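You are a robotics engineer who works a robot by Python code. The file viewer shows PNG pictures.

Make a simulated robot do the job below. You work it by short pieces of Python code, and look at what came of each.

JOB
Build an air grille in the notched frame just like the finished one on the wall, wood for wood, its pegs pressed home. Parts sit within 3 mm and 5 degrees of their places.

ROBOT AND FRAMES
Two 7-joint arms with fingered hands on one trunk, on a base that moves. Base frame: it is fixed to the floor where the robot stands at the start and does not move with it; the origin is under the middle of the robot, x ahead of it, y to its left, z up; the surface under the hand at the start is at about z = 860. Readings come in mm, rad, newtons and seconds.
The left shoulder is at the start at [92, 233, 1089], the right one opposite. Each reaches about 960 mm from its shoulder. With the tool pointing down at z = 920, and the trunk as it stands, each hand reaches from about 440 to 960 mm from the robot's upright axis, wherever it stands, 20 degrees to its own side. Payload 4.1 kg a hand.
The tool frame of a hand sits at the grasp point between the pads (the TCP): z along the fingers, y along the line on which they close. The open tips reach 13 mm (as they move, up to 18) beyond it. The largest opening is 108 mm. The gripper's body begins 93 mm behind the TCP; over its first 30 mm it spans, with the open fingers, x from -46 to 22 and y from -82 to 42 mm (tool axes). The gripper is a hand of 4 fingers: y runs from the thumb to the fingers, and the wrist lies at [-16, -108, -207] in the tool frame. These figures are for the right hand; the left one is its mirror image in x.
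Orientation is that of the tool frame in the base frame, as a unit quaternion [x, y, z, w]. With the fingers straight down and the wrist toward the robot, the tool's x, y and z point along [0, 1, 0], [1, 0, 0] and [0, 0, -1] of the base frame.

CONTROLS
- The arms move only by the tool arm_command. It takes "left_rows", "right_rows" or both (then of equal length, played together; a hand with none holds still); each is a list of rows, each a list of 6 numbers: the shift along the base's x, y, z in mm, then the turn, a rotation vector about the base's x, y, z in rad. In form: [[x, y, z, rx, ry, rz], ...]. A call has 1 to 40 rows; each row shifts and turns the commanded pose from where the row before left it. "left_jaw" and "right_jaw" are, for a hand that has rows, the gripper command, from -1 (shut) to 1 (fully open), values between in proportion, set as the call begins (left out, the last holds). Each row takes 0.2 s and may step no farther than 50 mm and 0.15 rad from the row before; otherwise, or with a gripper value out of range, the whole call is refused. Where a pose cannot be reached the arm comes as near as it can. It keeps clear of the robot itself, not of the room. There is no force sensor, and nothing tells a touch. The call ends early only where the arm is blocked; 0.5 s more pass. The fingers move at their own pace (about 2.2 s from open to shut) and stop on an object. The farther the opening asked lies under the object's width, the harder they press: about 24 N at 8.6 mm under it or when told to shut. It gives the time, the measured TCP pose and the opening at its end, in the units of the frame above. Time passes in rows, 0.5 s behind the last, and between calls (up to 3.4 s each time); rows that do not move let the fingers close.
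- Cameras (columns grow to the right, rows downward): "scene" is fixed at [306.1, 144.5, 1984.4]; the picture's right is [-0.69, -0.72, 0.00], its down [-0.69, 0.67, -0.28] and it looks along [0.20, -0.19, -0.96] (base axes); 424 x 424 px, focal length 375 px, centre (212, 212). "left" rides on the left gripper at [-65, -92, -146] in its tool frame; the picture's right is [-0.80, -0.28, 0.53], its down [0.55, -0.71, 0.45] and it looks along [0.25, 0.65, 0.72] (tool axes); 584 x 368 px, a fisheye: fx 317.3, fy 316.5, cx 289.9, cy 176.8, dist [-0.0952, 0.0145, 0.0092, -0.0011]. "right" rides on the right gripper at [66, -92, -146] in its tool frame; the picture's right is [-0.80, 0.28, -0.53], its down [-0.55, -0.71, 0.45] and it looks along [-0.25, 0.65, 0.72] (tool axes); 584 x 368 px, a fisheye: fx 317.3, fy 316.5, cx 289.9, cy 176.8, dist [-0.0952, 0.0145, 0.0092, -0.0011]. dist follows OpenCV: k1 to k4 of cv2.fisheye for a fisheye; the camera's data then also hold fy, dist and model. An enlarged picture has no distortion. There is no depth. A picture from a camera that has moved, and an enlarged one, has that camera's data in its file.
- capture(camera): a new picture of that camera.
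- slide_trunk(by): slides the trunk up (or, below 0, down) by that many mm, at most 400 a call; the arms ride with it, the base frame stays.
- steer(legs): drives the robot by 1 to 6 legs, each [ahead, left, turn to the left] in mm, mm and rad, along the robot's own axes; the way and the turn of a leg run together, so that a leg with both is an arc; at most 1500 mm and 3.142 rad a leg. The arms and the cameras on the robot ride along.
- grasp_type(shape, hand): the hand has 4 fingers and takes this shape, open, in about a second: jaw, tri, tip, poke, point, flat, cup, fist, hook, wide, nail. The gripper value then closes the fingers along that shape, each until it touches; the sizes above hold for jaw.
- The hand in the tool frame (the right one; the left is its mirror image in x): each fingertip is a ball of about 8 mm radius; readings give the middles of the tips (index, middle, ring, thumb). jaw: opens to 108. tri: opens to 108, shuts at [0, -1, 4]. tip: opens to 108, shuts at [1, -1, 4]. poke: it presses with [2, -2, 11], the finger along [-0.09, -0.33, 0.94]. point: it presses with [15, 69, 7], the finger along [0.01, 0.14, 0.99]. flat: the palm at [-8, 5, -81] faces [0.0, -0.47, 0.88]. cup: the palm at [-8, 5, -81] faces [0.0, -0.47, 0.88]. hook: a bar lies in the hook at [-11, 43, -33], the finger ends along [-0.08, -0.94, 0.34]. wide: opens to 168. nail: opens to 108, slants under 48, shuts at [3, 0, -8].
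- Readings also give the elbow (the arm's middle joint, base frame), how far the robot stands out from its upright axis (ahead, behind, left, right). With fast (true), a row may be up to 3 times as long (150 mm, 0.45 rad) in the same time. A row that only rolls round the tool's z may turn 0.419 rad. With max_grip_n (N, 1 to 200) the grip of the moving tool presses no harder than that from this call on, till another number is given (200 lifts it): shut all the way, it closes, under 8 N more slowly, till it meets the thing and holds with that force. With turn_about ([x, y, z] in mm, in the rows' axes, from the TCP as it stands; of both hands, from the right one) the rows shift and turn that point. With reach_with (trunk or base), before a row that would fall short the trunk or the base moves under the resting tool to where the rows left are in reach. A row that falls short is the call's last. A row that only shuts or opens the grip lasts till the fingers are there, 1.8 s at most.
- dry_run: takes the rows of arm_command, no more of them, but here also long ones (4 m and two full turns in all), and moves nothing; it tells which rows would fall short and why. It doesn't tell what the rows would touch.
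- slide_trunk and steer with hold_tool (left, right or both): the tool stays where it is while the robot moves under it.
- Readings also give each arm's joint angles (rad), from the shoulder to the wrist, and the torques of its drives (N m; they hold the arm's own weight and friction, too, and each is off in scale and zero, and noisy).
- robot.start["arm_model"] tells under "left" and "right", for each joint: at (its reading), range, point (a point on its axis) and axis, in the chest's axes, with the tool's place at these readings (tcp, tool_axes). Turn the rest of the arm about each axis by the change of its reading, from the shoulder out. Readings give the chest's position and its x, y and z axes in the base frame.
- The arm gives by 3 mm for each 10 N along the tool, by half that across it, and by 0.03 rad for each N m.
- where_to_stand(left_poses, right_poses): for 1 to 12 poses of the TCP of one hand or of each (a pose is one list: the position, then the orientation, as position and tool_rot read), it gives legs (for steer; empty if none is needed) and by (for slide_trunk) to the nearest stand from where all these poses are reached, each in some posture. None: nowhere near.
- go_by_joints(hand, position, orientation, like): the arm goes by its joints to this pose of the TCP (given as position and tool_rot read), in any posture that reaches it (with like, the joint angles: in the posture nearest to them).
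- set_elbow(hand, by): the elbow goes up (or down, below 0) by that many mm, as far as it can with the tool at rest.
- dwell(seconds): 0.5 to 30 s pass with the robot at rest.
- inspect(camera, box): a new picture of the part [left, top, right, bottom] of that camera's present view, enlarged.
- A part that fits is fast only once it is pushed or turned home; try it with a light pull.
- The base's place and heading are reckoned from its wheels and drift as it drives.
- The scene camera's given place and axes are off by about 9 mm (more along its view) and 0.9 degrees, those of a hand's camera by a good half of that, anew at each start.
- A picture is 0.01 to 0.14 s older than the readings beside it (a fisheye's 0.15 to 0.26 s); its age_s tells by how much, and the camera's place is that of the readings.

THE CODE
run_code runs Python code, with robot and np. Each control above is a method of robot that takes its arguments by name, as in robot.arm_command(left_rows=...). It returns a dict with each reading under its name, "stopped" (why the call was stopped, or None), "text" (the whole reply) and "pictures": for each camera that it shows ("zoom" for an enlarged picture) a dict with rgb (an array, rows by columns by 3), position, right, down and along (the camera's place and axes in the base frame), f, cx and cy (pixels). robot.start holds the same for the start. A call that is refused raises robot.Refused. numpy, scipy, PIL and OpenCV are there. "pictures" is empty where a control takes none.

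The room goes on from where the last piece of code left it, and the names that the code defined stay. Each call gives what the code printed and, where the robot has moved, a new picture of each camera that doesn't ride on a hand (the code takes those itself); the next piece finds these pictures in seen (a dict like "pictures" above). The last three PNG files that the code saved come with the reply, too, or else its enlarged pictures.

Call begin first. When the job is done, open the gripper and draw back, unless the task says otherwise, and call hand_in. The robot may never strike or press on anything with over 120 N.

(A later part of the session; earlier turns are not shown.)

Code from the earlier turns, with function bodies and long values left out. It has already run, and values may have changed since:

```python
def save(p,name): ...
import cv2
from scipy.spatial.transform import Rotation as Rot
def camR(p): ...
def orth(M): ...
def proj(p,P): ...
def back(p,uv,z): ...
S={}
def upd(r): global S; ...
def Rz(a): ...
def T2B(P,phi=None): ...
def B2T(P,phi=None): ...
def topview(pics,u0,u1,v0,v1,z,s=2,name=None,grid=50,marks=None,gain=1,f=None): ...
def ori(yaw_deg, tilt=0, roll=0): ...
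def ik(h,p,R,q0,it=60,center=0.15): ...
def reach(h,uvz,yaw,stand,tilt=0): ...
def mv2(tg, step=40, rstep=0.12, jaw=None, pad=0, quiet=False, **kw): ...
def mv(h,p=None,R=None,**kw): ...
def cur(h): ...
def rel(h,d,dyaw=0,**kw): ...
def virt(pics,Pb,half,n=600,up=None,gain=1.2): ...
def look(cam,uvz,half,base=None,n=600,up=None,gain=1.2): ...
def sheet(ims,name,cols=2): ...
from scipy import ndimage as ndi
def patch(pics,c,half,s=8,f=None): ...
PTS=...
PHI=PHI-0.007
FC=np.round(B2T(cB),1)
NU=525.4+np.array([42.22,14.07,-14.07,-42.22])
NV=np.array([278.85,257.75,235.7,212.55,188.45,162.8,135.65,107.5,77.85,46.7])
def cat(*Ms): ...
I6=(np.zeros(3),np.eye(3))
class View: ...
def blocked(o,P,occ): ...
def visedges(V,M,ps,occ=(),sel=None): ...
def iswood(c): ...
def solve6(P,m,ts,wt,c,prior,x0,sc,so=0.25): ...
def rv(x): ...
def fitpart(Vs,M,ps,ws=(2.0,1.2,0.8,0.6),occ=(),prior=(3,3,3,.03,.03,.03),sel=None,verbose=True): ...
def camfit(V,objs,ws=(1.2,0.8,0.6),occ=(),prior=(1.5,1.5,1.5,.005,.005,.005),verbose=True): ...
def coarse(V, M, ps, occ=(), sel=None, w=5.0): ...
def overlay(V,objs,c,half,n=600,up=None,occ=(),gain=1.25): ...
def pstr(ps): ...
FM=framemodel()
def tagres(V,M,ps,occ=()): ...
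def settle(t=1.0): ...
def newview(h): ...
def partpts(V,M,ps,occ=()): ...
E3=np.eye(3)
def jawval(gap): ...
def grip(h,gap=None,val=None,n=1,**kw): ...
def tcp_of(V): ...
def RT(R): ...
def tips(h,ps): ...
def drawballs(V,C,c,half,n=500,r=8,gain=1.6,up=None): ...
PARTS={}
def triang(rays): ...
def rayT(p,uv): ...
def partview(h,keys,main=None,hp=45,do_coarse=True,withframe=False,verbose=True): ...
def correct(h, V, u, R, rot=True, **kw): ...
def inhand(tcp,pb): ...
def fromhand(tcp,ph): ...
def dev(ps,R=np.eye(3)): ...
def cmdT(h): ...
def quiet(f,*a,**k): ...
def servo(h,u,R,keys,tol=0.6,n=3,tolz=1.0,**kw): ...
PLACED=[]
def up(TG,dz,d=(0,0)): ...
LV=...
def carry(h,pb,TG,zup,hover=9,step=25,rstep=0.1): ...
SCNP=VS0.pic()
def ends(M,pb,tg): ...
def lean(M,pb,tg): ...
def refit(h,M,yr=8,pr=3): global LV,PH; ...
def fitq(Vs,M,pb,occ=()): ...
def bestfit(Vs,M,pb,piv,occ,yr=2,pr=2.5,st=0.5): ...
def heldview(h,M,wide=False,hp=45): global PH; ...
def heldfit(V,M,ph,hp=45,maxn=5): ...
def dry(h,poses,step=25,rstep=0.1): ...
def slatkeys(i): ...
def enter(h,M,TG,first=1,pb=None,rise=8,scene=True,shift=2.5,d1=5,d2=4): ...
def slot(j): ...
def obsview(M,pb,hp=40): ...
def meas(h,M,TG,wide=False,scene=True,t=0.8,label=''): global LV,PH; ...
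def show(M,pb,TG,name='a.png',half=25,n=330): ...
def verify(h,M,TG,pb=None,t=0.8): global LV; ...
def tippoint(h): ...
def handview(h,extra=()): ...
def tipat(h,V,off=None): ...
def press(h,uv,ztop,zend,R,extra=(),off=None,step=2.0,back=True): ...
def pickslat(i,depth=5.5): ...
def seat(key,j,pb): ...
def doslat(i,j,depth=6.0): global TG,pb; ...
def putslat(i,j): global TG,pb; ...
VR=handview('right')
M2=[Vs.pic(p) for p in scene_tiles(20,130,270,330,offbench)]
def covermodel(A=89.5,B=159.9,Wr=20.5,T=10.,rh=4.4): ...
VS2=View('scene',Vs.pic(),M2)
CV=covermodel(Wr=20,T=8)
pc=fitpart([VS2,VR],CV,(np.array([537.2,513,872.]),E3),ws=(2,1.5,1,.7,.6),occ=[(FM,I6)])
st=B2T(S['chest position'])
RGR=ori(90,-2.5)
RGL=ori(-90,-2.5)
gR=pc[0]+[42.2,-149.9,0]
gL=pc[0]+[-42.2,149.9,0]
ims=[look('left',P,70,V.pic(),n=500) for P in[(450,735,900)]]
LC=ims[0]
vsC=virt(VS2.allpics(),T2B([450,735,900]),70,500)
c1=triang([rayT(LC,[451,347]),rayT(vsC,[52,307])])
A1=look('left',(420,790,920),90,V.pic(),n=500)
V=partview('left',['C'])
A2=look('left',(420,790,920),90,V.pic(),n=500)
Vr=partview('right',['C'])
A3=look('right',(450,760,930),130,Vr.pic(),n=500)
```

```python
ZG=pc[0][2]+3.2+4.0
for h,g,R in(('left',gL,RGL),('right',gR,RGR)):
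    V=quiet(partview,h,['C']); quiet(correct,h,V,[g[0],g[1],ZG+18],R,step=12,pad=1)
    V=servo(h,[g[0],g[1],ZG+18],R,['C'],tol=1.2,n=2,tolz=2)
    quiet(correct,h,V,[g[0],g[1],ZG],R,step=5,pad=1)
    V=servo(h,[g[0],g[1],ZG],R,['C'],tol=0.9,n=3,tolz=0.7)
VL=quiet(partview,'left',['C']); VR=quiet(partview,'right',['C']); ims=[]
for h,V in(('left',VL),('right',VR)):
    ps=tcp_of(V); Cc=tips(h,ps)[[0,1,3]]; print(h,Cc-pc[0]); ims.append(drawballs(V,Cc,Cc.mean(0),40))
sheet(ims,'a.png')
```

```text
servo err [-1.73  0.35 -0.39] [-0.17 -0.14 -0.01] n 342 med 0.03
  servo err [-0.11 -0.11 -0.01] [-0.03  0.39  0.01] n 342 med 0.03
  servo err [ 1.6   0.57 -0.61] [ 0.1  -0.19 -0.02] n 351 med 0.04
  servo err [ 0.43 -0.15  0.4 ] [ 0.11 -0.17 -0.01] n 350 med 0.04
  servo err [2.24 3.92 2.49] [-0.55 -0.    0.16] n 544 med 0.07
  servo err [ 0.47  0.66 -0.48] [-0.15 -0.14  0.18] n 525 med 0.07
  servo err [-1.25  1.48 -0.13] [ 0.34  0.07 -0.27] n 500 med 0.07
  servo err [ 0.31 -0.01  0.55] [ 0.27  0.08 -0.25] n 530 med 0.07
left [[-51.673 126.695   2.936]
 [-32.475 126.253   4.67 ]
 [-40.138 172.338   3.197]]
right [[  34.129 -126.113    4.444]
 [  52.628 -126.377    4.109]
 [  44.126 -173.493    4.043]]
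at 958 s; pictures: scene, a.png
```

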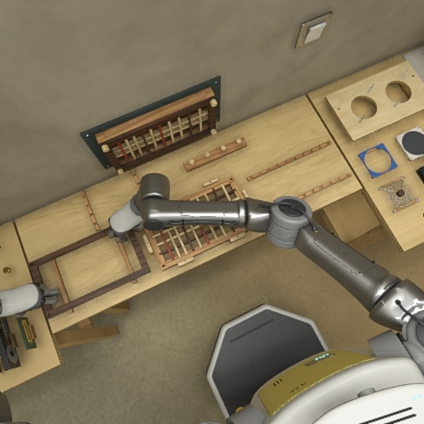

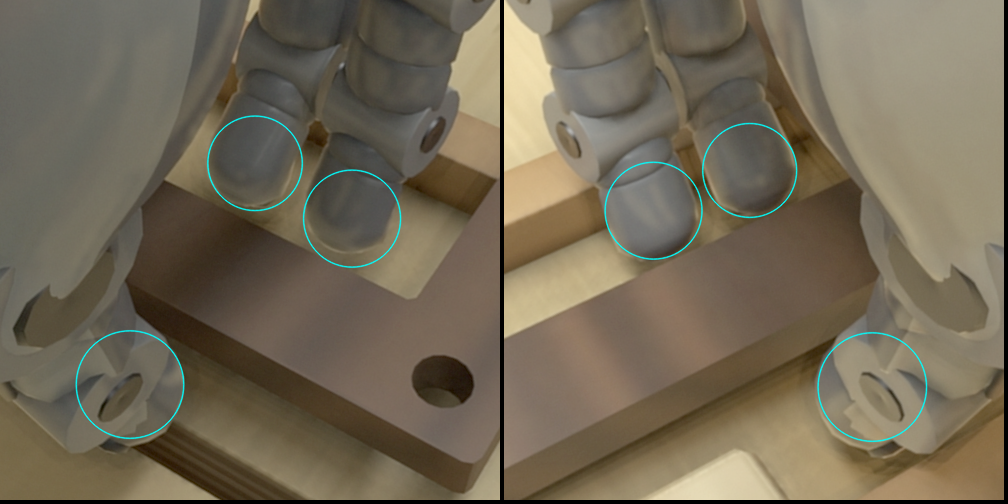

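```python
print('offsets',tcp_of(VL)[0]-cur('left'),tcp_of(VR)[0]-cur('right'))
PHS={'left':inhand(tcp_of(VL),pc),'right':inhand(tcp_of(VR),pc)}
rel('right',(0,0,-0.8),step=1)
r=upd(robot.arm_command(left_rows=[[0.]*6]*3,right_rows=[[0.]*6]*3,left_jaw=-1,right_jaw=-1,max_grip_n=7.5)); settle(1.0)
print(S['left_finger_gap'],S['right_finger_gap'])
def rel2(dl,dr=None,**kw):
    dr=dl if dr is None else dr
    return mv2({'left':(cur('left')+np.array(dl,float),None),'right':(cur('right')+np.array(dr,float),None)},quiet=True,**kw)
def holdcheck():
    out={}
    for h in('left','right'):
        V=newview(h); tcp=tcp_of(V); p0=fromhand(tcp,PHS[h]); V.cover(partpts(V,CV,p0),hp=55,maxn=5)
        p1=fitpart([V],CV,p0,ws=(2.5,2,1.5,1,.7,.6),verbose=False); q=fitq([V],CV,p1); ph=inhand(tcp,p1)
        Cc=(tips(h,tcp)[[0,1,3]]-p1[0])@p1[1]; print('  ',h,pstr(p1),'fit %d/%.2f'%q,'gap',S[h+'_finger_gap'],'tips z',np.round(Cc[:,2],1),'u',np.round(Cc[:,0],1),'v',np.round(Cc[:,1],1))
        if q[1]<0.2: PHS[h]=ph
        out[h]=(V,p1)
    return out
o=holdcheck()
rel2((0,0,6),step=2,pad=1); settle(1.0); o=holdcheck()
sheet([overlay(o['left'][0],[(CV,o['left'][1])],gL+[-20,0,10],45,450,gain=1.6),overlay(o['right'][0],[(CV,o['right'][1])],gR+[-20,0,10],45,450,gain=1.6)],'a.png')
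```

```text
offsets [ 6.69   5.165 -2.828] [-0.822  0.352  0.057]
right cmd [580.5 363.  879.7] meas [580.4 361.5 881.6] rot [ 2.29 -2.27 89.89] dRot [0.22 0.18 0.02] gap 29.3
14.2 15.1
   left [537.68 510.38 874.55] rot [-0.07 -0.16 -0.03] fit 312/0.03 gap 14.2 tips z [3.2 4.4 3.9] u [-50.7 -32.3 -41.4] v [134.2 134.5 166.7]
   right [537.03 511.23 873.23] rot [-0.03  0.05 -0.06] fit 483/0.09 gap 15.1 tips z [2.3 3.3 2.8] u [32.8 53.2 43.2] v [-134.1 -133.5 -166.2]
   left [536.81 511.25 878.43] rot [-0.04 -0.84  0.24] fit 326/0.04 gap 14.1 tips z [3.9 4.4 4. ] u [-51.4 -32.4 -41.4] v [134.7 134.3 166.5]
   right [536.19 510.77 878.84] rot [-0.15 -0.48  0.16] fit 487/0.07 gap 15.1 tips z [2.  2.8 2.3] u [32.6 53.1 42.9] v [-133.7 -133.2 -165.8]
at 964 s; pictures: scene, a.png
```

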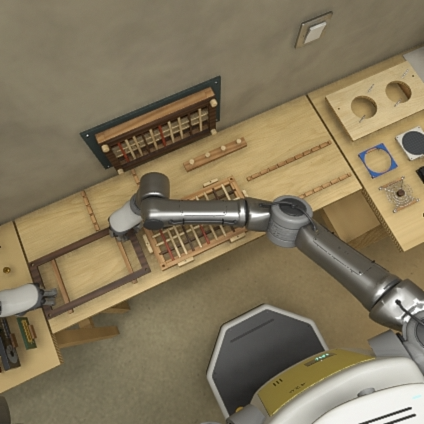

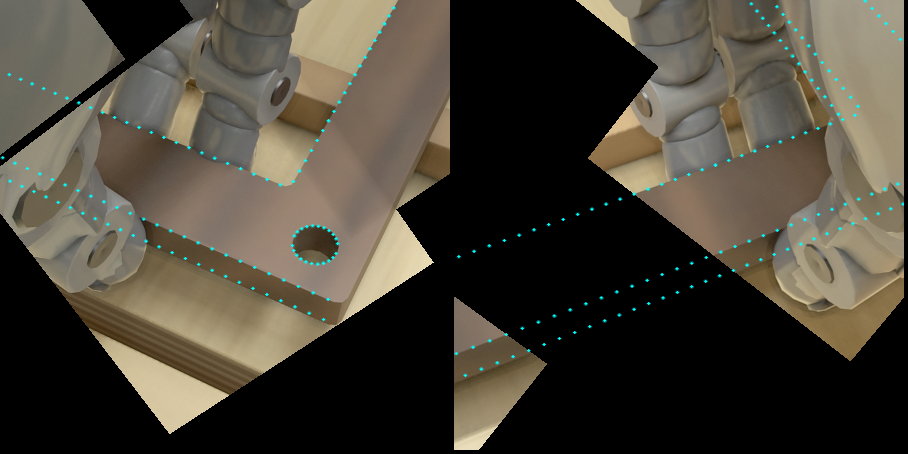

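```python
rel2((0,0,30),step=6,pad=1); settle(0.6); o=holdcheck()
D=np.array([525.4-536.5,162.2-511,0])
for i in range(4):
    rel2(D/4+np.array([2.7,3.7,-2.3])/4,D/4+np.array([-0.8,1.0,0])/4,step=12,pad=1); settle(0.6); print(i); o=holdcheck()
    if max(((tips(h,tcp_of(o[h][0]))[[0,1,3]]-o[h][1][0])@o[h][1][1])[:,2].max() for h in o)>6.8: print('slipping'); break
```

```text
left [538.45 511.19 909.84] rot [-0.34  0.4   0.36] fit 311/0.04 gap 14.2 tips z [3.7 4.6 4.6] u [-51.6 -32.6 -41.5] v [134.5 134.  166. ]
   right [538.55 511.13 909.68] rot [-0.35  0.69  0.18] fit 452/0.09 gap 14.7 tips z [2.1 2.4 2.6] u [33.4 53.  43. ] v [-133.7 -134.2 -166. ]
0
   left [533.69 423.2  907.99] rot [-0.14  0.13 -0.42] fit 311/0.05 gap 13.2 tips z [4.  4.8 4.7] u [-51.5 -32.5 -41.7] v [134.5 134.3 166.1]
   right [532.31 422.04 907.51] rot [-0.66  0.56 -0.25] fit 314/0.11 gap 14.0 tips z [2.4 4.1 2.9] u [33.1 52.6 43.1] v [-133.8 -133.5 -166. ]
1
   left [531.25 336.51 908.54] rot [-0.63  0.06 -0.68] fit 316/0.04 gap 13.3 tips z [3.9 4.7 3.5] u [-51.5 -32.5 -41.4] v [134.3 134.2 166. ]
   right [530.07 337.48 909.66] rot [-0.57  0.17 -0.7 ] fit 463/0.07 gap 12.9 tips z [2.5 2.4 2.1] u [33.3 52.2 44.3] v [-134.3 -132.7 -166. ]
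2
   left [528.59 248.91 911.51] rot [-0.62 -0.54 -0.78] fit 316/0.04 gap 13.2 tips z [4.1 4.8 3.7] u [-51.5 -32.5 -41.1] v [134.6 134.5 166.4]
   right [526.39 248.55 908.28] rot [-0.42 -0.12 -0.85] fit 489/0.08 gap 15.6 tips z [2.4 3.  2.8] u [33.4 53.1 44.4] v [-134.7 -134.5 -166.5]
3
   left [526.38 163.82 909.96] rot [-0.58 -0.25 -1.13] fit 309/0.03 gap 14.0 tips z [3.4 4.8 3.9] u [-50.9 -32.1 -41.8] v [134.3 133.9 167.1]
   right [524.6  163.43 909.96] rot [-0.58 -0.08 -1.14] fit 491/0.08 gap 16.2 tips z [2.8 3.4 2. ] u [32.7 51.9 43.7] v [-133.6 -133.4 -166. ]
at 978 s; pictures: scene, 5393_zoom.png, 5394_zoom.png, 5395_zoom.png
```

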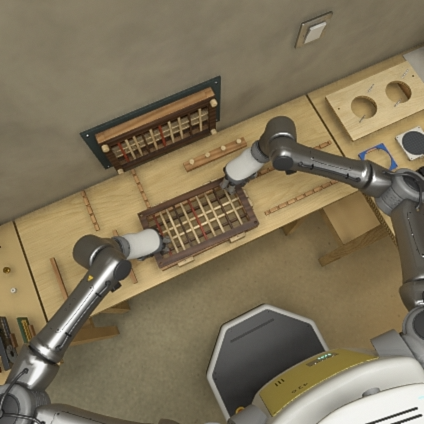

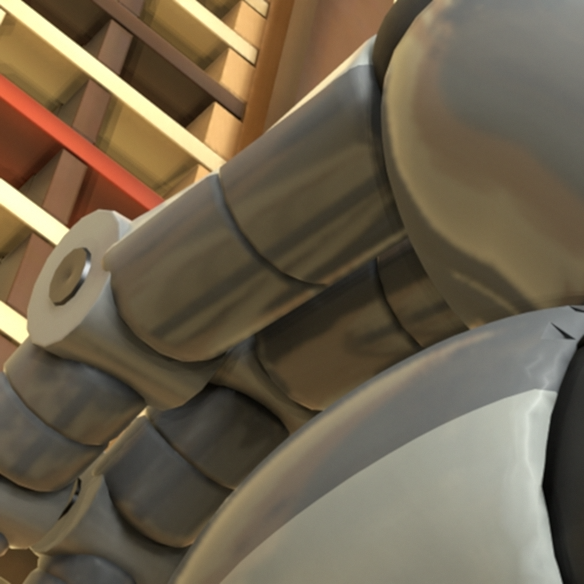

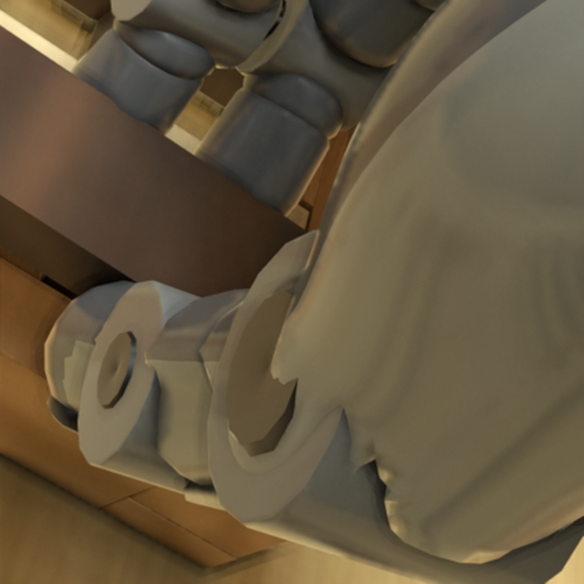

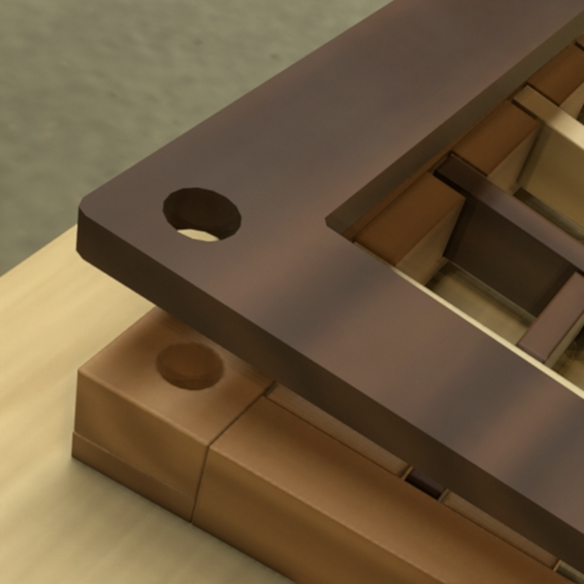

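```python
TC=(np.array([FC[0],FC[1],886.]),E3)
def covermeas(label=''):
    global LV,SCNP
    settle(0.8); Vs=[]; ps_=[]
    for h in('left','right'):
        V=newview(h); p0=fromhand(tcp_of(V),PHS[h]); V.cover(partpts(V,CV,p0),hp=55,maxn=5)
        p1=fitpart([V],CV,p0,ws=(2.5,2,1.5,1,.7,.6),verbose=False); PHS[h]=inhand(tcp_of(V),p1)
        objs=[(FM,I6,None)]+[(PARTS[k][0],PARTS[k][1],PARTS[k][0]['tag']=='top') for k in PLACED]
        oc=[(CV,p1)]; V.cover(np.r_[visedges(V,FM,I6,oc)[1],[[u,v,886] for u in NU for v in NV]],hp=60,maxn=3)
        gm=GRID; V.o=V.o-coarse(V,gm,I6,oc,w=3)
        for ws in((1.5,1),(.7,.6)):
            p1=fromhand(tcp_of(V),PHS[h]); camfit(V,[(gm,I6,None)],ws=ws,occ=[(CV,p1)],verbose=False)
        Vs.append(V); ps_.append(fromhand(tcp_of(V),PHS[h]))
    p0=((ps_[0][0]+ps_[1][0])/2,orth(ps_[0][1]+ps_[1][1]))
    W=newview('scene'); W.o=B2T(SCNP['position']); W.M=B2T(orth(camR(SCNP))); W.o0=W.o.copy(); W.M0=W.M.copy(); W.cover(partpts(W,CV,p0),hp=35,maxn=5)
    camfit(W,[(GRID,I6,None)],ws=(1.2,.8,.6),occ=[(CV,p0)],prior=(.3,.3,.05,.0001,.0001,.001),verbose=False)
    pc=fitpart(Vs+[W],CV,p0,ws=(1.5,1,.7,.6),occ=[(FM,I6)],verbose=False); LV=Vs+[W]
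    print(label,pstr((pc[0]-TC[0],pc[1])),'| L',np.round(ps_[0][0]-TC[0],1),'R',np.round(ps_[1][0]-TC[0],1),'cams',['%d/%.2f'%(V.n,V.med) for V in LV],'scene shift',np.round(W.o-W.o0,2))
    for h,V in zip(('left','right'),Vs):
        Cc=(tips(h,tcp_of(V))[[0,1,3]]-pc[0])@pc[1]; print('     ',h,'tips z',np.round(Cc[:,2],1),'gap',S[h+'_finger_gap'],end='')
    print(); return pc
def gridmodel():
    Ms=[FM]; B=[FM['boxes']]
    for k in PLACED:
        M,(t,R)=PARTS[k]; t=t.copy()
        if k[0]=='S': t[1]-=0.1
        s=M['tag']=='top'; s&=~blocked(np.array([FC[0],FC[1],1e5]),M['P']+t-[0,0,0.],[(FM,I6)])
        Ms.append(dict(P=M['P'][s]+t,D=M['D'][s],N1=M['N1'][s],N2=M['N2'][s],r=M['r'][s],tag=M['tag'][s]))
        bb=M['boxes']; B.append((np.array([bb[:,0].min(0),bb[:,1].max(0)])+t)[None])
    G=cat(*Ms); G['boxes']=np.concatenate(B); return G
# refresh the parts' places from the survey mosaic
for k in PLACED:
    M,p_=PARTS[k]; q=fitpart([VS2],M,p_,ws=(1,.7,.6),sel=M['tag']=='top',prior=(1,1,.01,.0001,.0001,.005),verbose=False); PARTS[k][1]=(q[0],E3)
GRID=gridmodel()
def covermove(pc,tg,gain=1.0,step=3):
    T={}
    for h in('left','right'):
        p,R=cmdT(h); w=Rot.from_matrix(tg[1]@pc[1].T).as_rotvec()*gain; dR=rv(w)
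        T[h]=(pc[0]+(tg[0]-pc[0])*gain+dR@(p-pc[0]),Rot.from_matrix(Rz(PHI)@dR@R))
    mv2(T,step=step,rstep=0.01,pad=1,quiet=True)
pc=covermeas()
covermove(pc,up(TC,12)); pc=covermeas()
sheet([overlay(LV[0],[(CV,pc)],(455,300,890),35,400,gain=1.5),overlay(LV[1],[(CV,pc)],(455,25,890),35,400,gain=1.5)]+[overlay(LV[2],[(CV,pc)],(440,v,890),35,400,gain=1.5,up=T2B([1,0,0])) for v in(285,40)],'a.png',4)
```

```text
[-0.    0.16 22.33] rot [-0.51 -0.23 -1.24] | L [ 0.3  0.1 22.3] R [-0.  -0.1 22.4] cams ['1264/0.13', '2313/0.13', '2056/0.09'] scene shift [-0.06 -0.19  0.  ]
      left tips z [3.4 4.7 3.7] gap 14.0      right tips z [3.  3.6 2.2] gap 15.1
 [ 1.22  0.14 11.63] rot [-0.21 -0.12 -0.2 ] | L [ 1.6 -0.1 11.4] R [ 1.2 -0.2 11.8] cams ['1249/0.12', '2269/0.12', '2016/0.09'] scene shift [-0.07 -0.19  0.01]
      left tips z [3.2 4.4 4.2] gap 14.0      right tips z [3.  3.8 2.2] gap 15.0
at 981 s; pictures: scene, a.png
```

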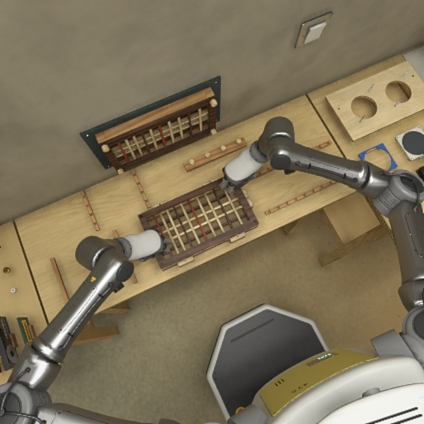

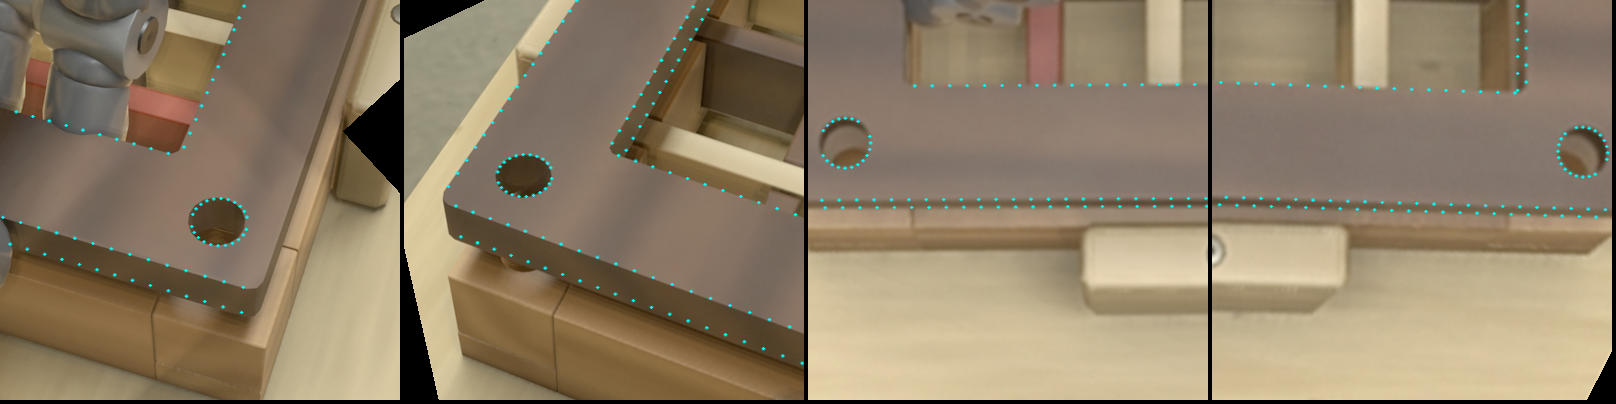

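```python
def okxy(pc,t=0.5): return np.abs(pc[0][:2]-TC[0][:2]).max()<t and abs(np.degrees(Rot.from_matrix(pc[1]).as_rotvec()[2]))<0.2
for i in range(4):
    covermove(pc,up(TC,7.5),gain=1.0 if i==0 else 0.8,step=2); pc=covermeas('hover')
    if okxy(pc,0.6): break
covermove(pc,up(TC,3.5),step=1.5); pc=covermeas('in')
```

```text
hover [ 0.66 -1.06  7.6 ] rot [-0.08 -0.02  0.19] | L [ 1.1 -1.3  7.3] R [ 0.6 -1.2  7.6] cams ['1153/0.13', '2182/0.12', '1999/0.09'] scene shift [-0.07 -0.22  0.01]
      left tips z [3.2 4.4 4.1] gap 14.0      right tips z [1.7 3.5 3.3] gap 16.0
hover [-0.43  0.21  7.09] rot [-0.02  0.44  0.05] | L [-0.2  0.4  7.1] R [-0.4 -0.2  7.4] cams ['1157/0.13', '2177/0.13', '1959/0.10'] scene shift [-0.11 -0.26  0.02]
      left tips z [3.6 4.9 4.6] gap 13.8      right tips z [1.6 3.8 3.3] gap 14.3
in [-0.53  0.27  4.73] rot [0.2  0.4  0.16] | L [-0.3  0.6  4.9] R [-0.5 -0.2  5. ] cams ['1200/0.13', '2199/0.12', '1894/0.09'] scene shift [-0.1  -0.28  0.01]
      left tips z [3.3 4.7 4.4] gap 14.1      right tips z [1.5 3.7 3. ] gap 15.6
at 987 s; pictures: scene, 5515_zoom.png, 5516_zoom.png, 5517_zoom.png
```

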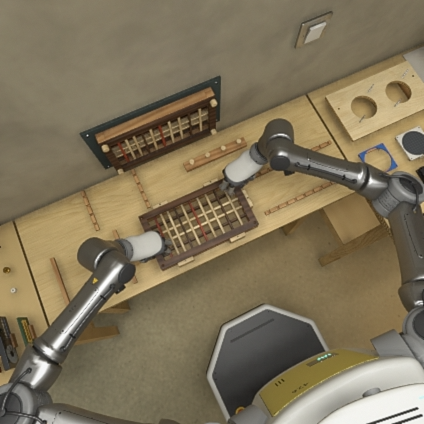

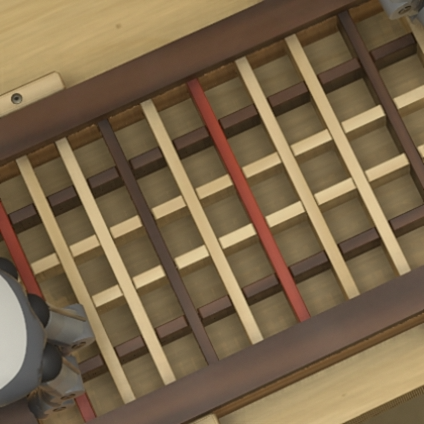

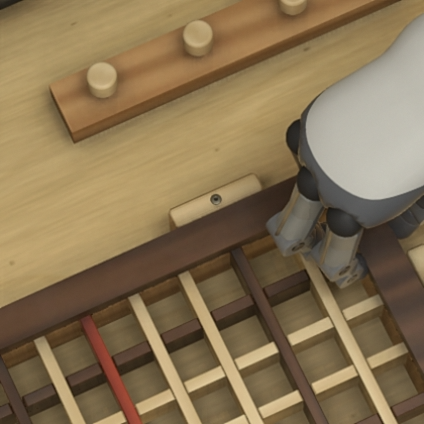

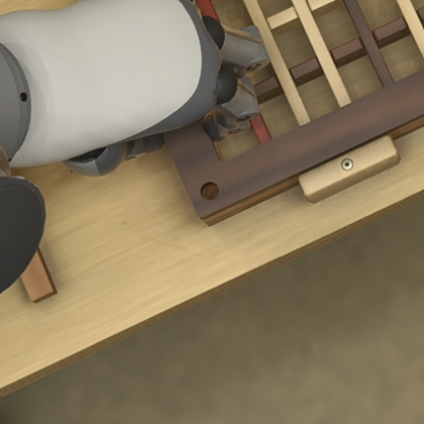

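```python
covermove(pc,up(TC,2.0,(0.2,0)),step=1.0); pc=covermeas('in')
if pc[0][2]-886<3.5:
    covermove(pc,up(TC,0.3),step=1.0); pc=covermeas('down')
sheet([overlay(LV[0],[(CV,pc)],(455,300,890),35,400,gain=1.5),overlay(LV[1],[(CV,pc)],(455,25,890),35,400,gain=1.5)]+[overlay(LV[2],[(CV,pc)],(440,v,890),35,400,gain=1.5,up=T2B([1,0,0])) for v in(285,40)],'a.png',4)
```

```text
in [-0.02  0.11  0.97] rot [-0.02  0.01 -0.12] | L [ 0.4 -0.   0.8] R [-0.  -0.1  1.1] cams ['1129/0.12', '1997/0.12', '1777/0.09'] scene shift [-0.09 -0.25  0.01]
      left tips z [3.  4.5 3.4] gap 12.9      right tips z [3.9 3.2 3.2] gap 15.4
down [-0.01  0.11  0.93] rot [-0.02  0.03 -0.13] | L [ 0.4 -0.1  0.7] R [-0.  -0.1  1. ] cams ['1118/0.13', '1902/0.12', '1787/0.09'] scene shift [-0.1  -0.26  0.01]
      left tips z [2.8 4.4 3.3] gap 13.1      right tips z [3.7 3.  2.6] gap 14.6
at 991 s; pictures: scene, a.png
```

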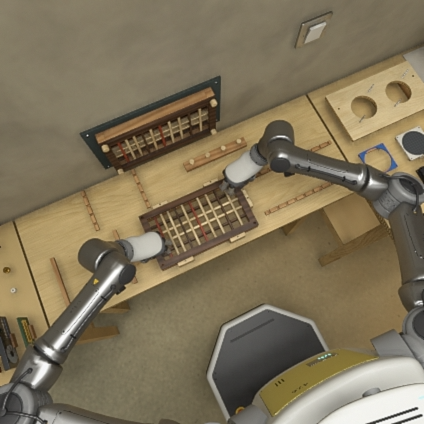

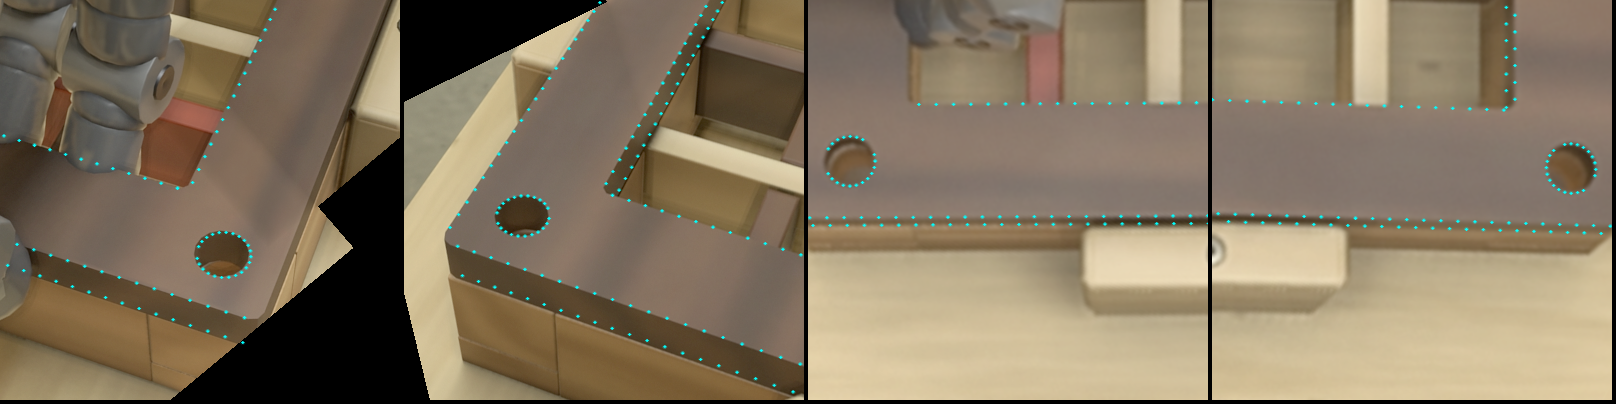

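```python
rel2((0,0,0.5),step=1)
r=upd(robot.arm_command(left_rows=[[0.]*6]*3,right_rows=[[0.]*6]*3,left_jaw=jawval(26),right_jaw=jawval(26))); settle(0.5); print(S['left_finger_gap'],S['right_finger_gap'])
rel2((0,0,30),step=5)
mv2({'left':((600,420,960),ori(-90,-20)),'right':((600,-90,960),ori(90,-20))},step=20); settle()
def gridview(h,pc,extra=None):
    V=newview(h); oc=[(CV,pc)]
    if extra is not None: V.cover(extra,hp=42,maxn=4)
    V.cover(partpts(V,CV,pc),hp=55,maxn=7)
    V.o=V.o-coarse(V,GRID,I6,oc,w=3); camfit(V,[(GRID,I6,None)],ws=(1.5,1,.7,.6),occ=oc); return V
VL=gridview('left',pc); VR=gridview('right',pc)
W=newview('scene'); W.o=B2T(SCNP['position']); W.M=B2T(orth(camR(SCNP))); W.o0=W.o.copy(); W.M0=W.M.copy(); W.cover(partpts(W,CV,pc),hp=35,maxn=5)
camfit(W,[(GRID,I6,None)],ws=(1.2,.8,.6),occ=[(CV,pc)],prior=(.3,.3,.05,.0001,.0001,.001))
pc=fitpart([VL,VR,W],CV,pc,ws=(1.5,1,.7,.6),occ=[(FM,I6)]); print(pstr((pc[0]-TC[0],pc[1]))); tagres(VR,CV,pc); tagres(W,CV,pc)
ims=[look('left',(445,312,890),20,VL.pic(),n=400,gain=1.6),look('right',(445,12,890),20,VR.pic(),n=400,gain=1.6),look('right',(605,12,890),20,VR.pic(),n=400,gain=1.6),look('left',(605,312,890),20,VL.pic(),n=400,gain=1.6)]
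ims+=[patch(W.allpics(),PTS[k]+[0,0,9],10,20) for k in('F_nl','F_nr','F_fr','F_fl')]
sheet(ims,'a.png',4)
```

```text
26.2 25.9
left cmd [600. 420. 960.] meas [604.6 422.5 955.9] rot [-15.54 -15.77 -89.15] dRot [ 0.05 -0.17 -0.11] gap 26.2
right cmd [600. -90. 960.] meas [599.5 -93.8 962.2] rot [ 15.84 -15.43  89.12] dRot [-0.08  0.24  0.15] gap 25.9
  cam left n 2093 med 0.098 d [ 0.6 -0.3 -0.9] [ 0.02  0.17 -0.11] sd [0.09 0.1  0.14]
  cam right n 1966 med 0.131 d [ 0.5 -0.  -0.8] [-0.1  -0.05 -0.09] sd [0.11 0.1  0.13]
  cam scene n 1889 med 0.093 d [-0.1 -0.2  0. ] [-0.    0.    0.03] sd [0.11 0.12 0.05]
  fit n [792, 782, 800] med 0.088 sd [0.01 0.02 0.01 0.01 0.01 0.01]
[0.11 0.17 0.92] rot [-0.   -0.05 -0.15]
   botIuS:0.34(133) botIvS:0.76(24) botOvS:-0.32(2) holeS:0.09(47) holeC:-0.00(45) topIuC:0.04(152) topIvS:0.08(46) topIvC:-0.02(46) topOuS:0.08(207) topOvS:-0.28(26) topOvC:-0.04(58)
   botIuS:0.18(92) botIvS:0.19(41) botOuS:0.13(105) holeS:0.06(48) holeC:-0.00(33) topIuS:0.09(71) topIuC:0.06(92) topIvC:0.11(46) topOuS:0.06(95) topOuC:0.06(105) topOvS:0.07(100)
at 999 s; pictures: scene, a.png
```

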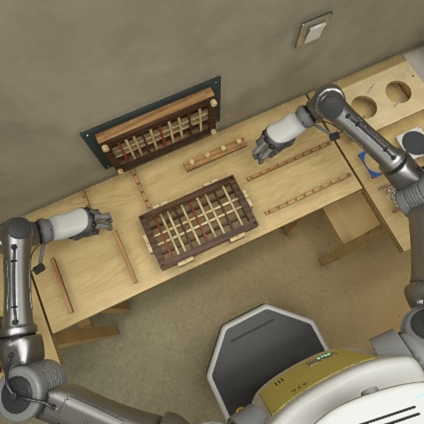

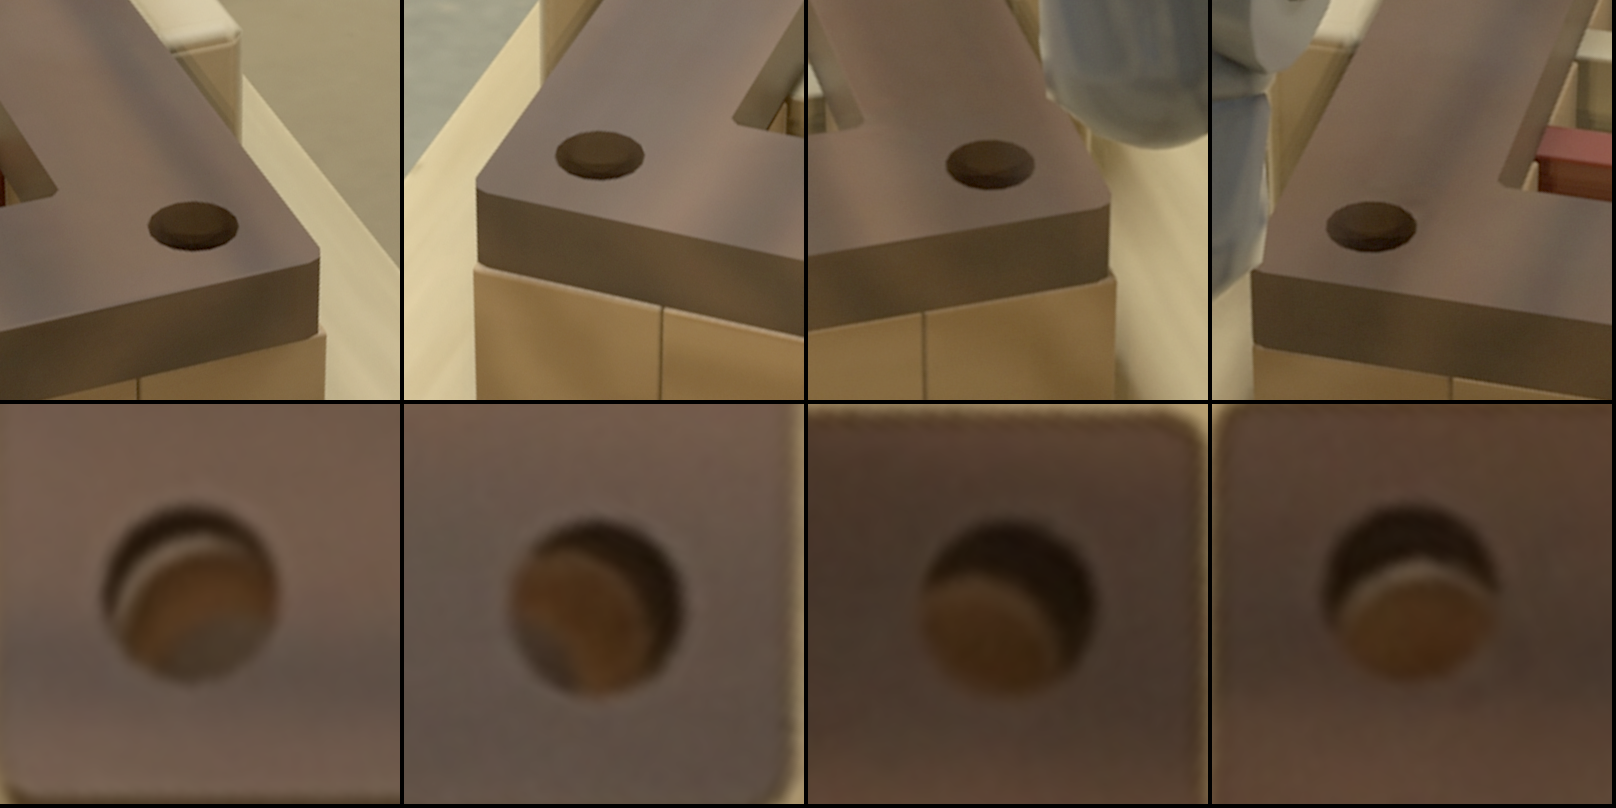

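```python
CV=covermodel(Wr=20,T=9); pc=(pc[0]-[0,0,pc[0][2]-886],Rz(np.radians(-0.15))); PARTS['C']=[CV,pc]
mv('right',(640,-70,935),ori(30,-25),step=20); settle()
VR=gridview('right',pc); save(VR.base,'b.png')
PEG0=[np.array([706,v,885.]) for v in(102,47,-8,-63)]
ims=[look('right',P,22,VR.pic(),n=440,gain=1.3) for P in PEG0]; LP=ims
VSp=View('scene',W.pic(),M2)
LS_=[virt(VSp.allpics(),T2B(P),22,440) for P in PEG0]
sheet(ims+LS_,'a.png',4)
```

```text
right cmd [640. -70. 935.] meas [637.3 -74.3 936.3] rot [  6.71 -24.34  29.95] dRot [0.05 0.08 0.45] gap 25.9
  cam right n 1681 med 0.146 d [ 2.3 -0.8 -1.5] [ 0.07 -0.14  0.02] sd [0.13 0.08 0.18]
at 1002 s; pictures: scene, b.png, a.png
```

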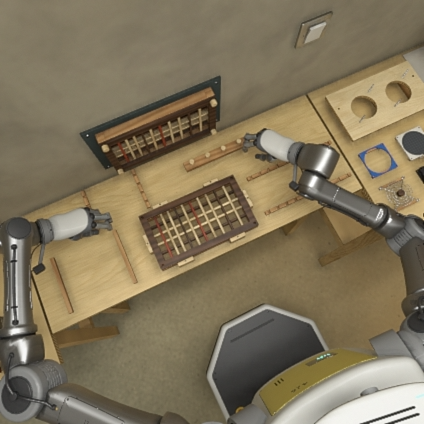

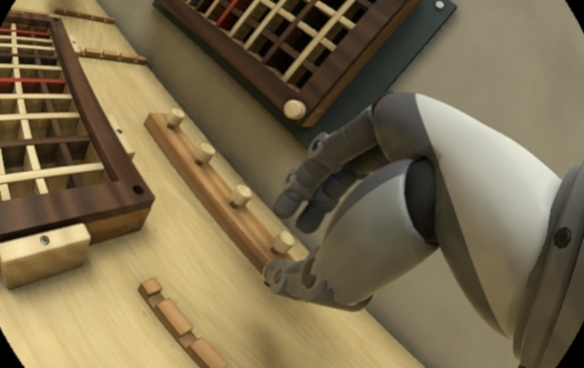

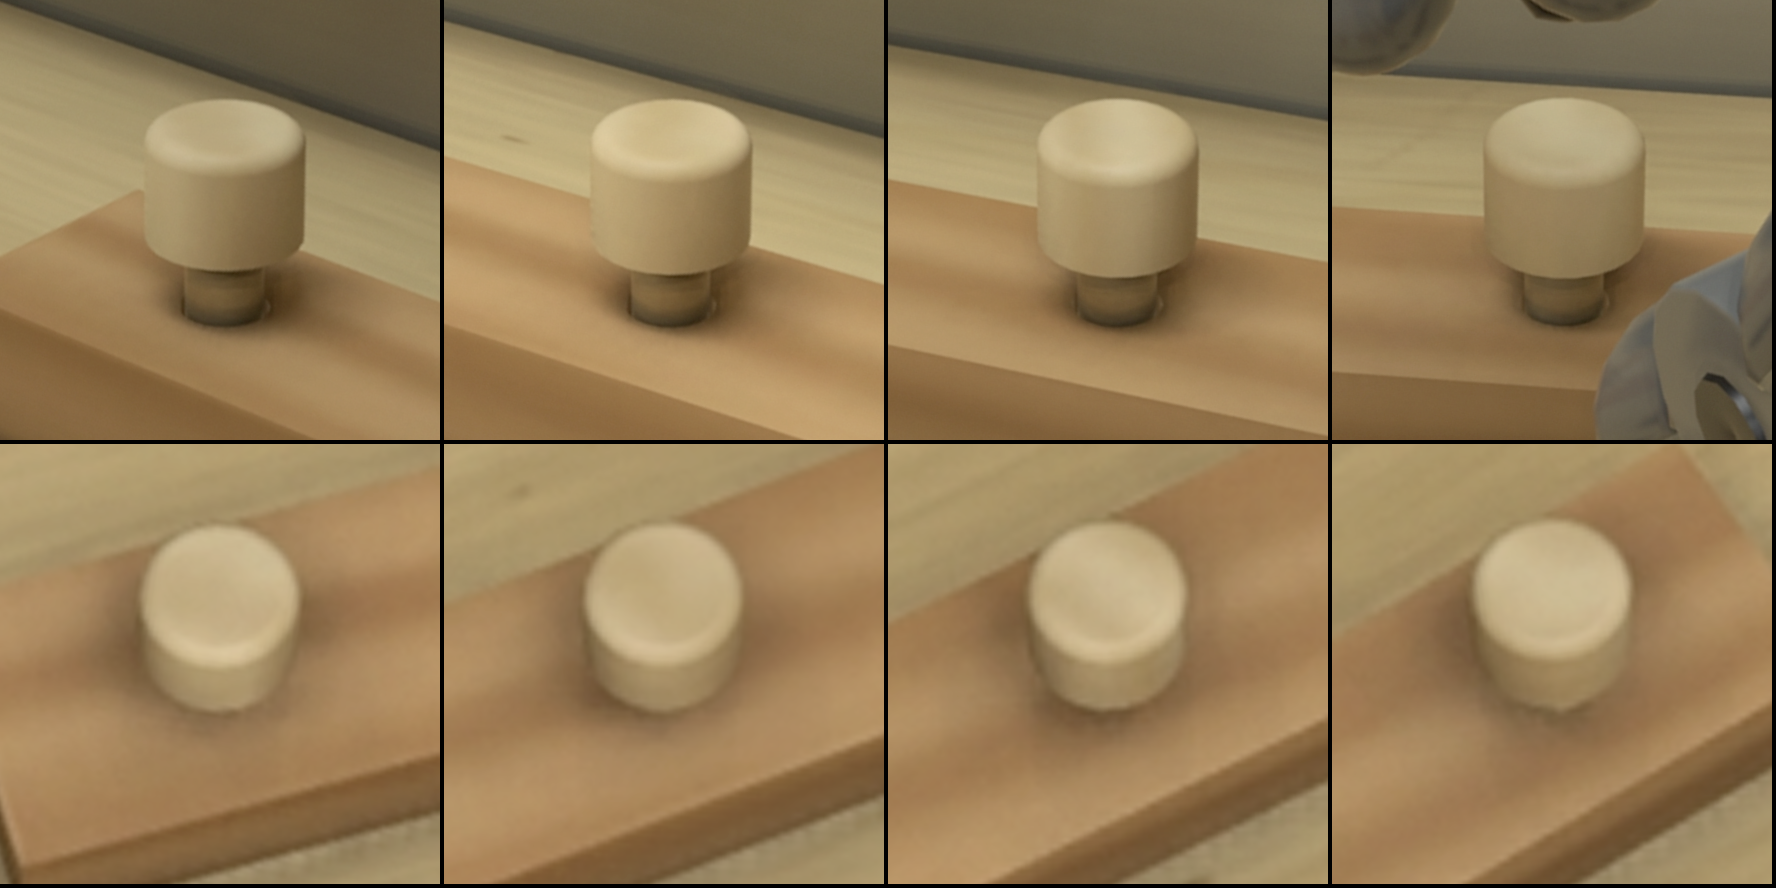

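```python
lib22=r'''
PG=dict(RH=8.0,HH=12.0,RS=4.0,LS=22.0,F=1.8,F2=0.4)
def pegedges(V,ps,zmin=None,tip=True):
    # outline points of the peg in view V: place, outward normal, tag
    t,R=ps; a=R[:,2]; w=V.o-t; w/=np.linalg.norm(w); m=np.cross(a,w); m/=np.linalg.norm(m); f=np.cross(m,a); P=[];N=[];T=[]
    RH,HH,RS,LS,F,F2=[PG[k] for k in('RH','HH','RS','LS','F','F2')]; ce=w@f; se=w@a
    for s in(1,-1):
        for z in np.arange(1,HH-F,0.7): P.append(t+z*a+s*RH*m); N.append(s*m); T.append('hs')
        zh=-(np.sqrt(RH**2-RS**2))*se/ce-1.0
        for z in np.arange(zh,-LS+2,-0.7): P.append(t+z*a+s*RS*m); N.append(s*m); T.append('ss')
    for th in np.radians(np.arange(-80,81,5)):
        for z,r,fl,sg,tag in((HH,RH,F,-1,'top'),(0,RH,F2,1,'bot'))+(((-LS,RS,1.2,1,'tip'),) if tip else ()):
            e=sg*np.cos(th)*f+np.sin(th)*m; d=np.cross(a,e); n=np.cross(d,w); n/=np.linalg.norm(n); n*=np.sign(n@(e-sg*a))
            P.append(t+(z+sg*fl)*a+(r-fl)*e+fl*n); N.append(n); T.append(tag)
    P,N,T=np.array(P),np.array(N),np.array(T)
    ok=np.ones(len(P),bool)
    if zmin is not None: ok&=P[:,2]>zmin
    if se/ce*RH>LS*0.8: ok&=T!='tip'
    return P[ok],N[ok],T[ok]
def meas1(V,P,m,w,thr=0.06):
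    dt=0.08; n=int((w+0.7)/dt); t=np.arange(-n,n+1)*dt
    C,f=V.col(P[:,None]+t[None,:,None]*m[:,None]); C=ndi.gaussian_filter1d(C,1.5,axis=1)
    G=np.linalg.norm(np.gradient(C,axis=1),axis=2)/dt/(C.mean((1,2))[:,None]+25)
    Gw=G*np.exp(-0.5*(t/(w*0.9))**2)*(np.abs(t)<=w); k=Gw.argmax(1); ar=np.arange(len(P)); g=G[ar,k]
    near=np.abs(t[None]-t[k][:,None])<0.55; W_=np.maximum(G-0.6*g[:,None],0)*near; ts=(W_*t).sum(1)/(W_.sum(1)+1e-9)
    ins=C[ar,np.clip(k-7,0,2*n)]; out=C[ar,np.clip(k+7,0,2*n)]
    ok=(f>0)&(g>thr)&iswood(ins)&(np.abs(t[k])<w-dt)&(iswood(out)|(out.mean(1)>95))
    return ok,ts,np.minimum(g/0.25,1)
def pegfit(Vs,ps,zmin=None,ws=(2,1.4,1,.7,.6),prior=(3,3,3,.05,.05,.001),verbose=True,tip=True):
    t,R=ps; prior=np.array(prior,float)
    for w in ws:
        L=[]
        for V in Vs:
            P,N,T=pegedges(V,(t,R),zmin,tip); ok,ts,wt=meas1(V,P,N,w); L.append((P[ok],N[ok],ts[ok],wt[ok],T[ok]))
        P,m,ts,wt=[np.concatenate([a[j] for a in L]) for j in range(4)]
        x,res,cov=solve6(P,m,ts,wt,t,prior,np.r_[t-ps[0],Rot.from_matrix(R@ps[1].T).as_rotvec()],max(.15,w/4),so=0.2); t=t+x[:3]; R=rv(x[3:])@R
    pegfit.q=([int((np.abs(a[2])<0.3).sum()) for a in L],float(np.median(np.abs(res))),np.sqrt(np.diag(cov)))
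    if verbose:
        for a in L: print('    ',' '.join('%s:%.2f(%d)'%(k,np.median(a[2][a[4]==k]),(a[4]==k).sum()) for k in np.unique(a[4])))
    return t,R
def pegcoarse(V,ps,zmin=None,w=4,tip=True):
    P,m,T=pegedges(V,ps,zmin,tip); dt=0.2; n=int(1.5*w/dt)+2; t=np.arange(-n,n+1)*dt
    C,f=V.col(P[:,None]+t[None,:,None]*m[:,None]); G=np.linalg.norm(np.gradient(C,axis=1),axis=2)/dt/(C.mean(2)+25)
    G=ndi.gaussian_filter1d(np.minimum(G,0.2)*np.roll(iswood(C),3,axis=1)*(f>0)[:,None],2.0,axis=1)
    a=ps[0]-V.o; a/=np.linalg.norm(a); e1=np.cross(a,[0.3,0.9,0.1]); e1/=np.linalg.norm(e1); e2=np.cross(a,e1)
    g=np.arange(-w,w+.01,0.25); X,Y=np.meshgrid(g,g); Dd=X.reshape(-1,1)*e1+Y.reshape(-1,1)*e2
    k=np.clip(np.round((Dd@m.T)/dt).astype(int)+n,0,2*n); return Dd[G[np.arange(len(P))[None],k].sum(1).argmax()]
def pegshow(V,ps,zmin=None,half=22,n=400,c=None,gain=1.35):
    v=virt(V.allpics(),T2B(ps[0]-[0,0,4] if c is None else c),half,n,None,gain); im=v['rgb'].copy()
    for u in proj(v,T2B(pegedges(V,ps,zmin)[0])): cv2.circle(im,(int(u[0]*16),int(u[1]*16)),14,(0,255,255),-1,cv2.LINE_AA,4)
    return im
'''
open('lib22.py','w').write(lib22); exec(lib22)
for l in LP: VR.add(l['src'])
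PEG=[]
for i,(a,b) in enumerate(zip([(225,133),(227,133),(230,135),(232,135)],[(220,146),(220,144),(220,142),(221,141)])):
    t=triang([rayT(LP[i],a),rayT(LS_[i],b)])-[0,0,12]; p_=pegfit([VR,VSp],(t,E3),zmin=t[2]-7,prior=(3,3,3,.002,.002,.001)); PEG.append(p_); print(t,pstr(p_),pegfit.q[:2])
sheet([pegshow(VR,p_,876) for p_ in PEG],'a.png',4)
```

```text
bot:0.02(32) hs:0.02(28) ss:0.02(14) top:0.05(33)
     bot:-0.02(32) hs:-0.27(24) top:-0.40(33)
[708.518 101.73  882.349] [708.85 100.71 884.3 ] rot [-0.01 -0.03 -0.  ] ([101, 53], 0.07407920737346568)
     bot:0.01(33) hs:0.02(27) ss:-0.01(14) top:0.04(33)
     bot:0.01(31) hs:-0.58(28) top:-0.37(32)
[708.676  46.367 882.343] [708.69  45.38 884.39] rot [-0.02 -0.03 -0.  ] ([103, 40], 0.09614323505152023)
     bot:0.01(33) hs:-0.00(28) ss:0.01(14) top:0.05(33)
     bot:-0.24(33) hs:-0.27(21) top:-0.37(33)
[709.038  -9.11  881.885] [708.65  -9.89 884.4 ] rot [-0.01 -0.03  0.  ] ([103, 43], 0.08558927561824382)
     bot:0.01(33) hs:-0.02(28) ss:0.05(14) top:0.02(33)
     bot:-0.35(31) hs:-0.29(22) top:-0.33(33)
[709.247 -64.702 881.499] [708.34 -65.2  884.59] rot [-0.03 -0.01  0.  ] ([98, 39], 0.08101035569640469)
at 1002 s; pictures: a.png
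```

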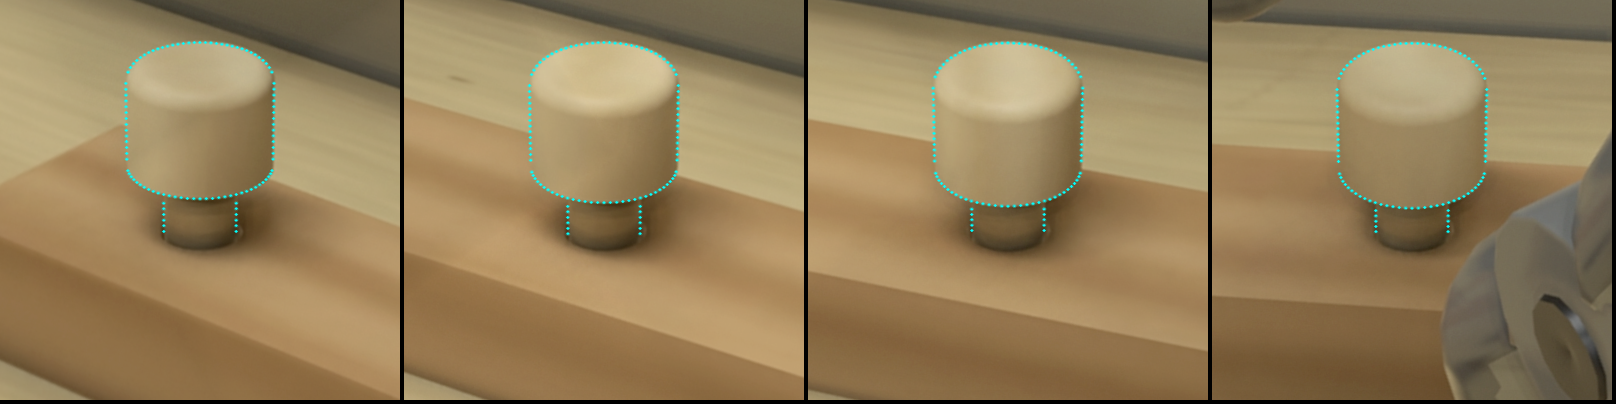

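```python
RP=ori(90,0,-25); print(RT(RP))
def reachR(h,uvz,R):
    p=np.array(uvz,float)-B2T(S['chest position']); q,e,mg,pts=ik(h,p,RT(R),[0.9,0.85,-0.9,1.9,1.5,-1.1,-0.5]); return q,round(e,1),round(mg,2),np.round(pts[3]+B2T(S['chest position'])),np.round(pts[5]+B2T(S['chest position']))
for P in[(708,100,894),(708,-65,894),(605,312,905),(446,312,905),(605,12,905),(446,12,905)]: print(P,*reachR('right',P,RP))
mv('right',(620,-90,960),ori(60,-10),step=20); mv('right',(640,-65,950),RP,step=20,rstep=0.08)
upd(robot.grasp_type(shape='tip',hand='right')); grip('right',25,n=3); print(S['right_joint angles'])
mv('left',(680,330,960),ori(-80,-25),step=20); settle()
VL=gridview('left',pc); A=look('left',(660,-65,990),130,VL.pic(),n=700,gain=1.4); save(A,'a.png')
```

```text
[[-0.906  0.     0.423]
 [ 0.     1.    -0.   ]
 [-0.423  0.    -0.906]]
(708, 100, 894) [ 1.056  0.512 -0.978  1.395  1.229 -0.885 -0.783] 0.0 0.91 [ 370. -226. 1083.] [ 635.   -8. 1088.]
(708, -65, 894) [ 0.919  0.747 -0.798  1.447  1.435 -0.972 -1.081] 0.0 1.03 [ 325. -321. 1083.] [ 635. -173. 1088.]
(605, 312, 905) [ 1.199  0.234 -1.244  1.462  0.879 -0.854 -0.185] 0.0 0.64 [ 390. -108. 1095.] [ 532.  204. 1099.]
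(446, 312, 905) [ 1.118  0.285 -1.383  1.936  0.543 -1.081  0.251] 0.0 0.58 [ 378. -136. 1067.] [ 373.  204. 1099.]
(605, 12, 905) [ 0.88   0.842 -0.974  1.9    1.146 -0.879 -0.584] 0.0 0.61 [ 303. -352. 1085.] [ 532.  -96. 1099.]
(446, 12, 905) [ 0.713  1.014 -1.079  2.391  0.759 -0.91  -0.183] 0.0 0.12 [ 238. -410. 1080.] [ 373.  -96. 1099.]
right cmd [620. -90. 960.] meas [616.2 -92.2 960.3] rot [ 5.18 -8.88 60.3 ] dRot [-0.17  0.1   0.46] gap 25.9
right cmd [640. -65. 950.] meas [636.3 -68.9 949.9] rot [-19.45 -19.47  88.53] dRot [-0.    0.19  0.07] gap 25.9
right gap 26.4 [[0.9, 17.9, 3.5], [-10.3, -4.6, -50.8], [-27.1, -8.1, -60.2], [-2.0, -19.6, 3.4]]
[0.815, 0.908, -0.695, 1.836, 1.358, -1.051, -0.833]
left cmd [680. 330. 960.] meas [687.3 332.2 959.6] rot [-17.2  -20.36 -78.81] dRot [ 0.42  0.13 -0.13] gap 26.2
  cam left n 2243 med 0.109 d [ 2.6 -0.3 -0.1] [ 0.    0.01 -0.16] sd [0.1  0.07 0.14]
at 1013 s; pictures: scene, a.png
```

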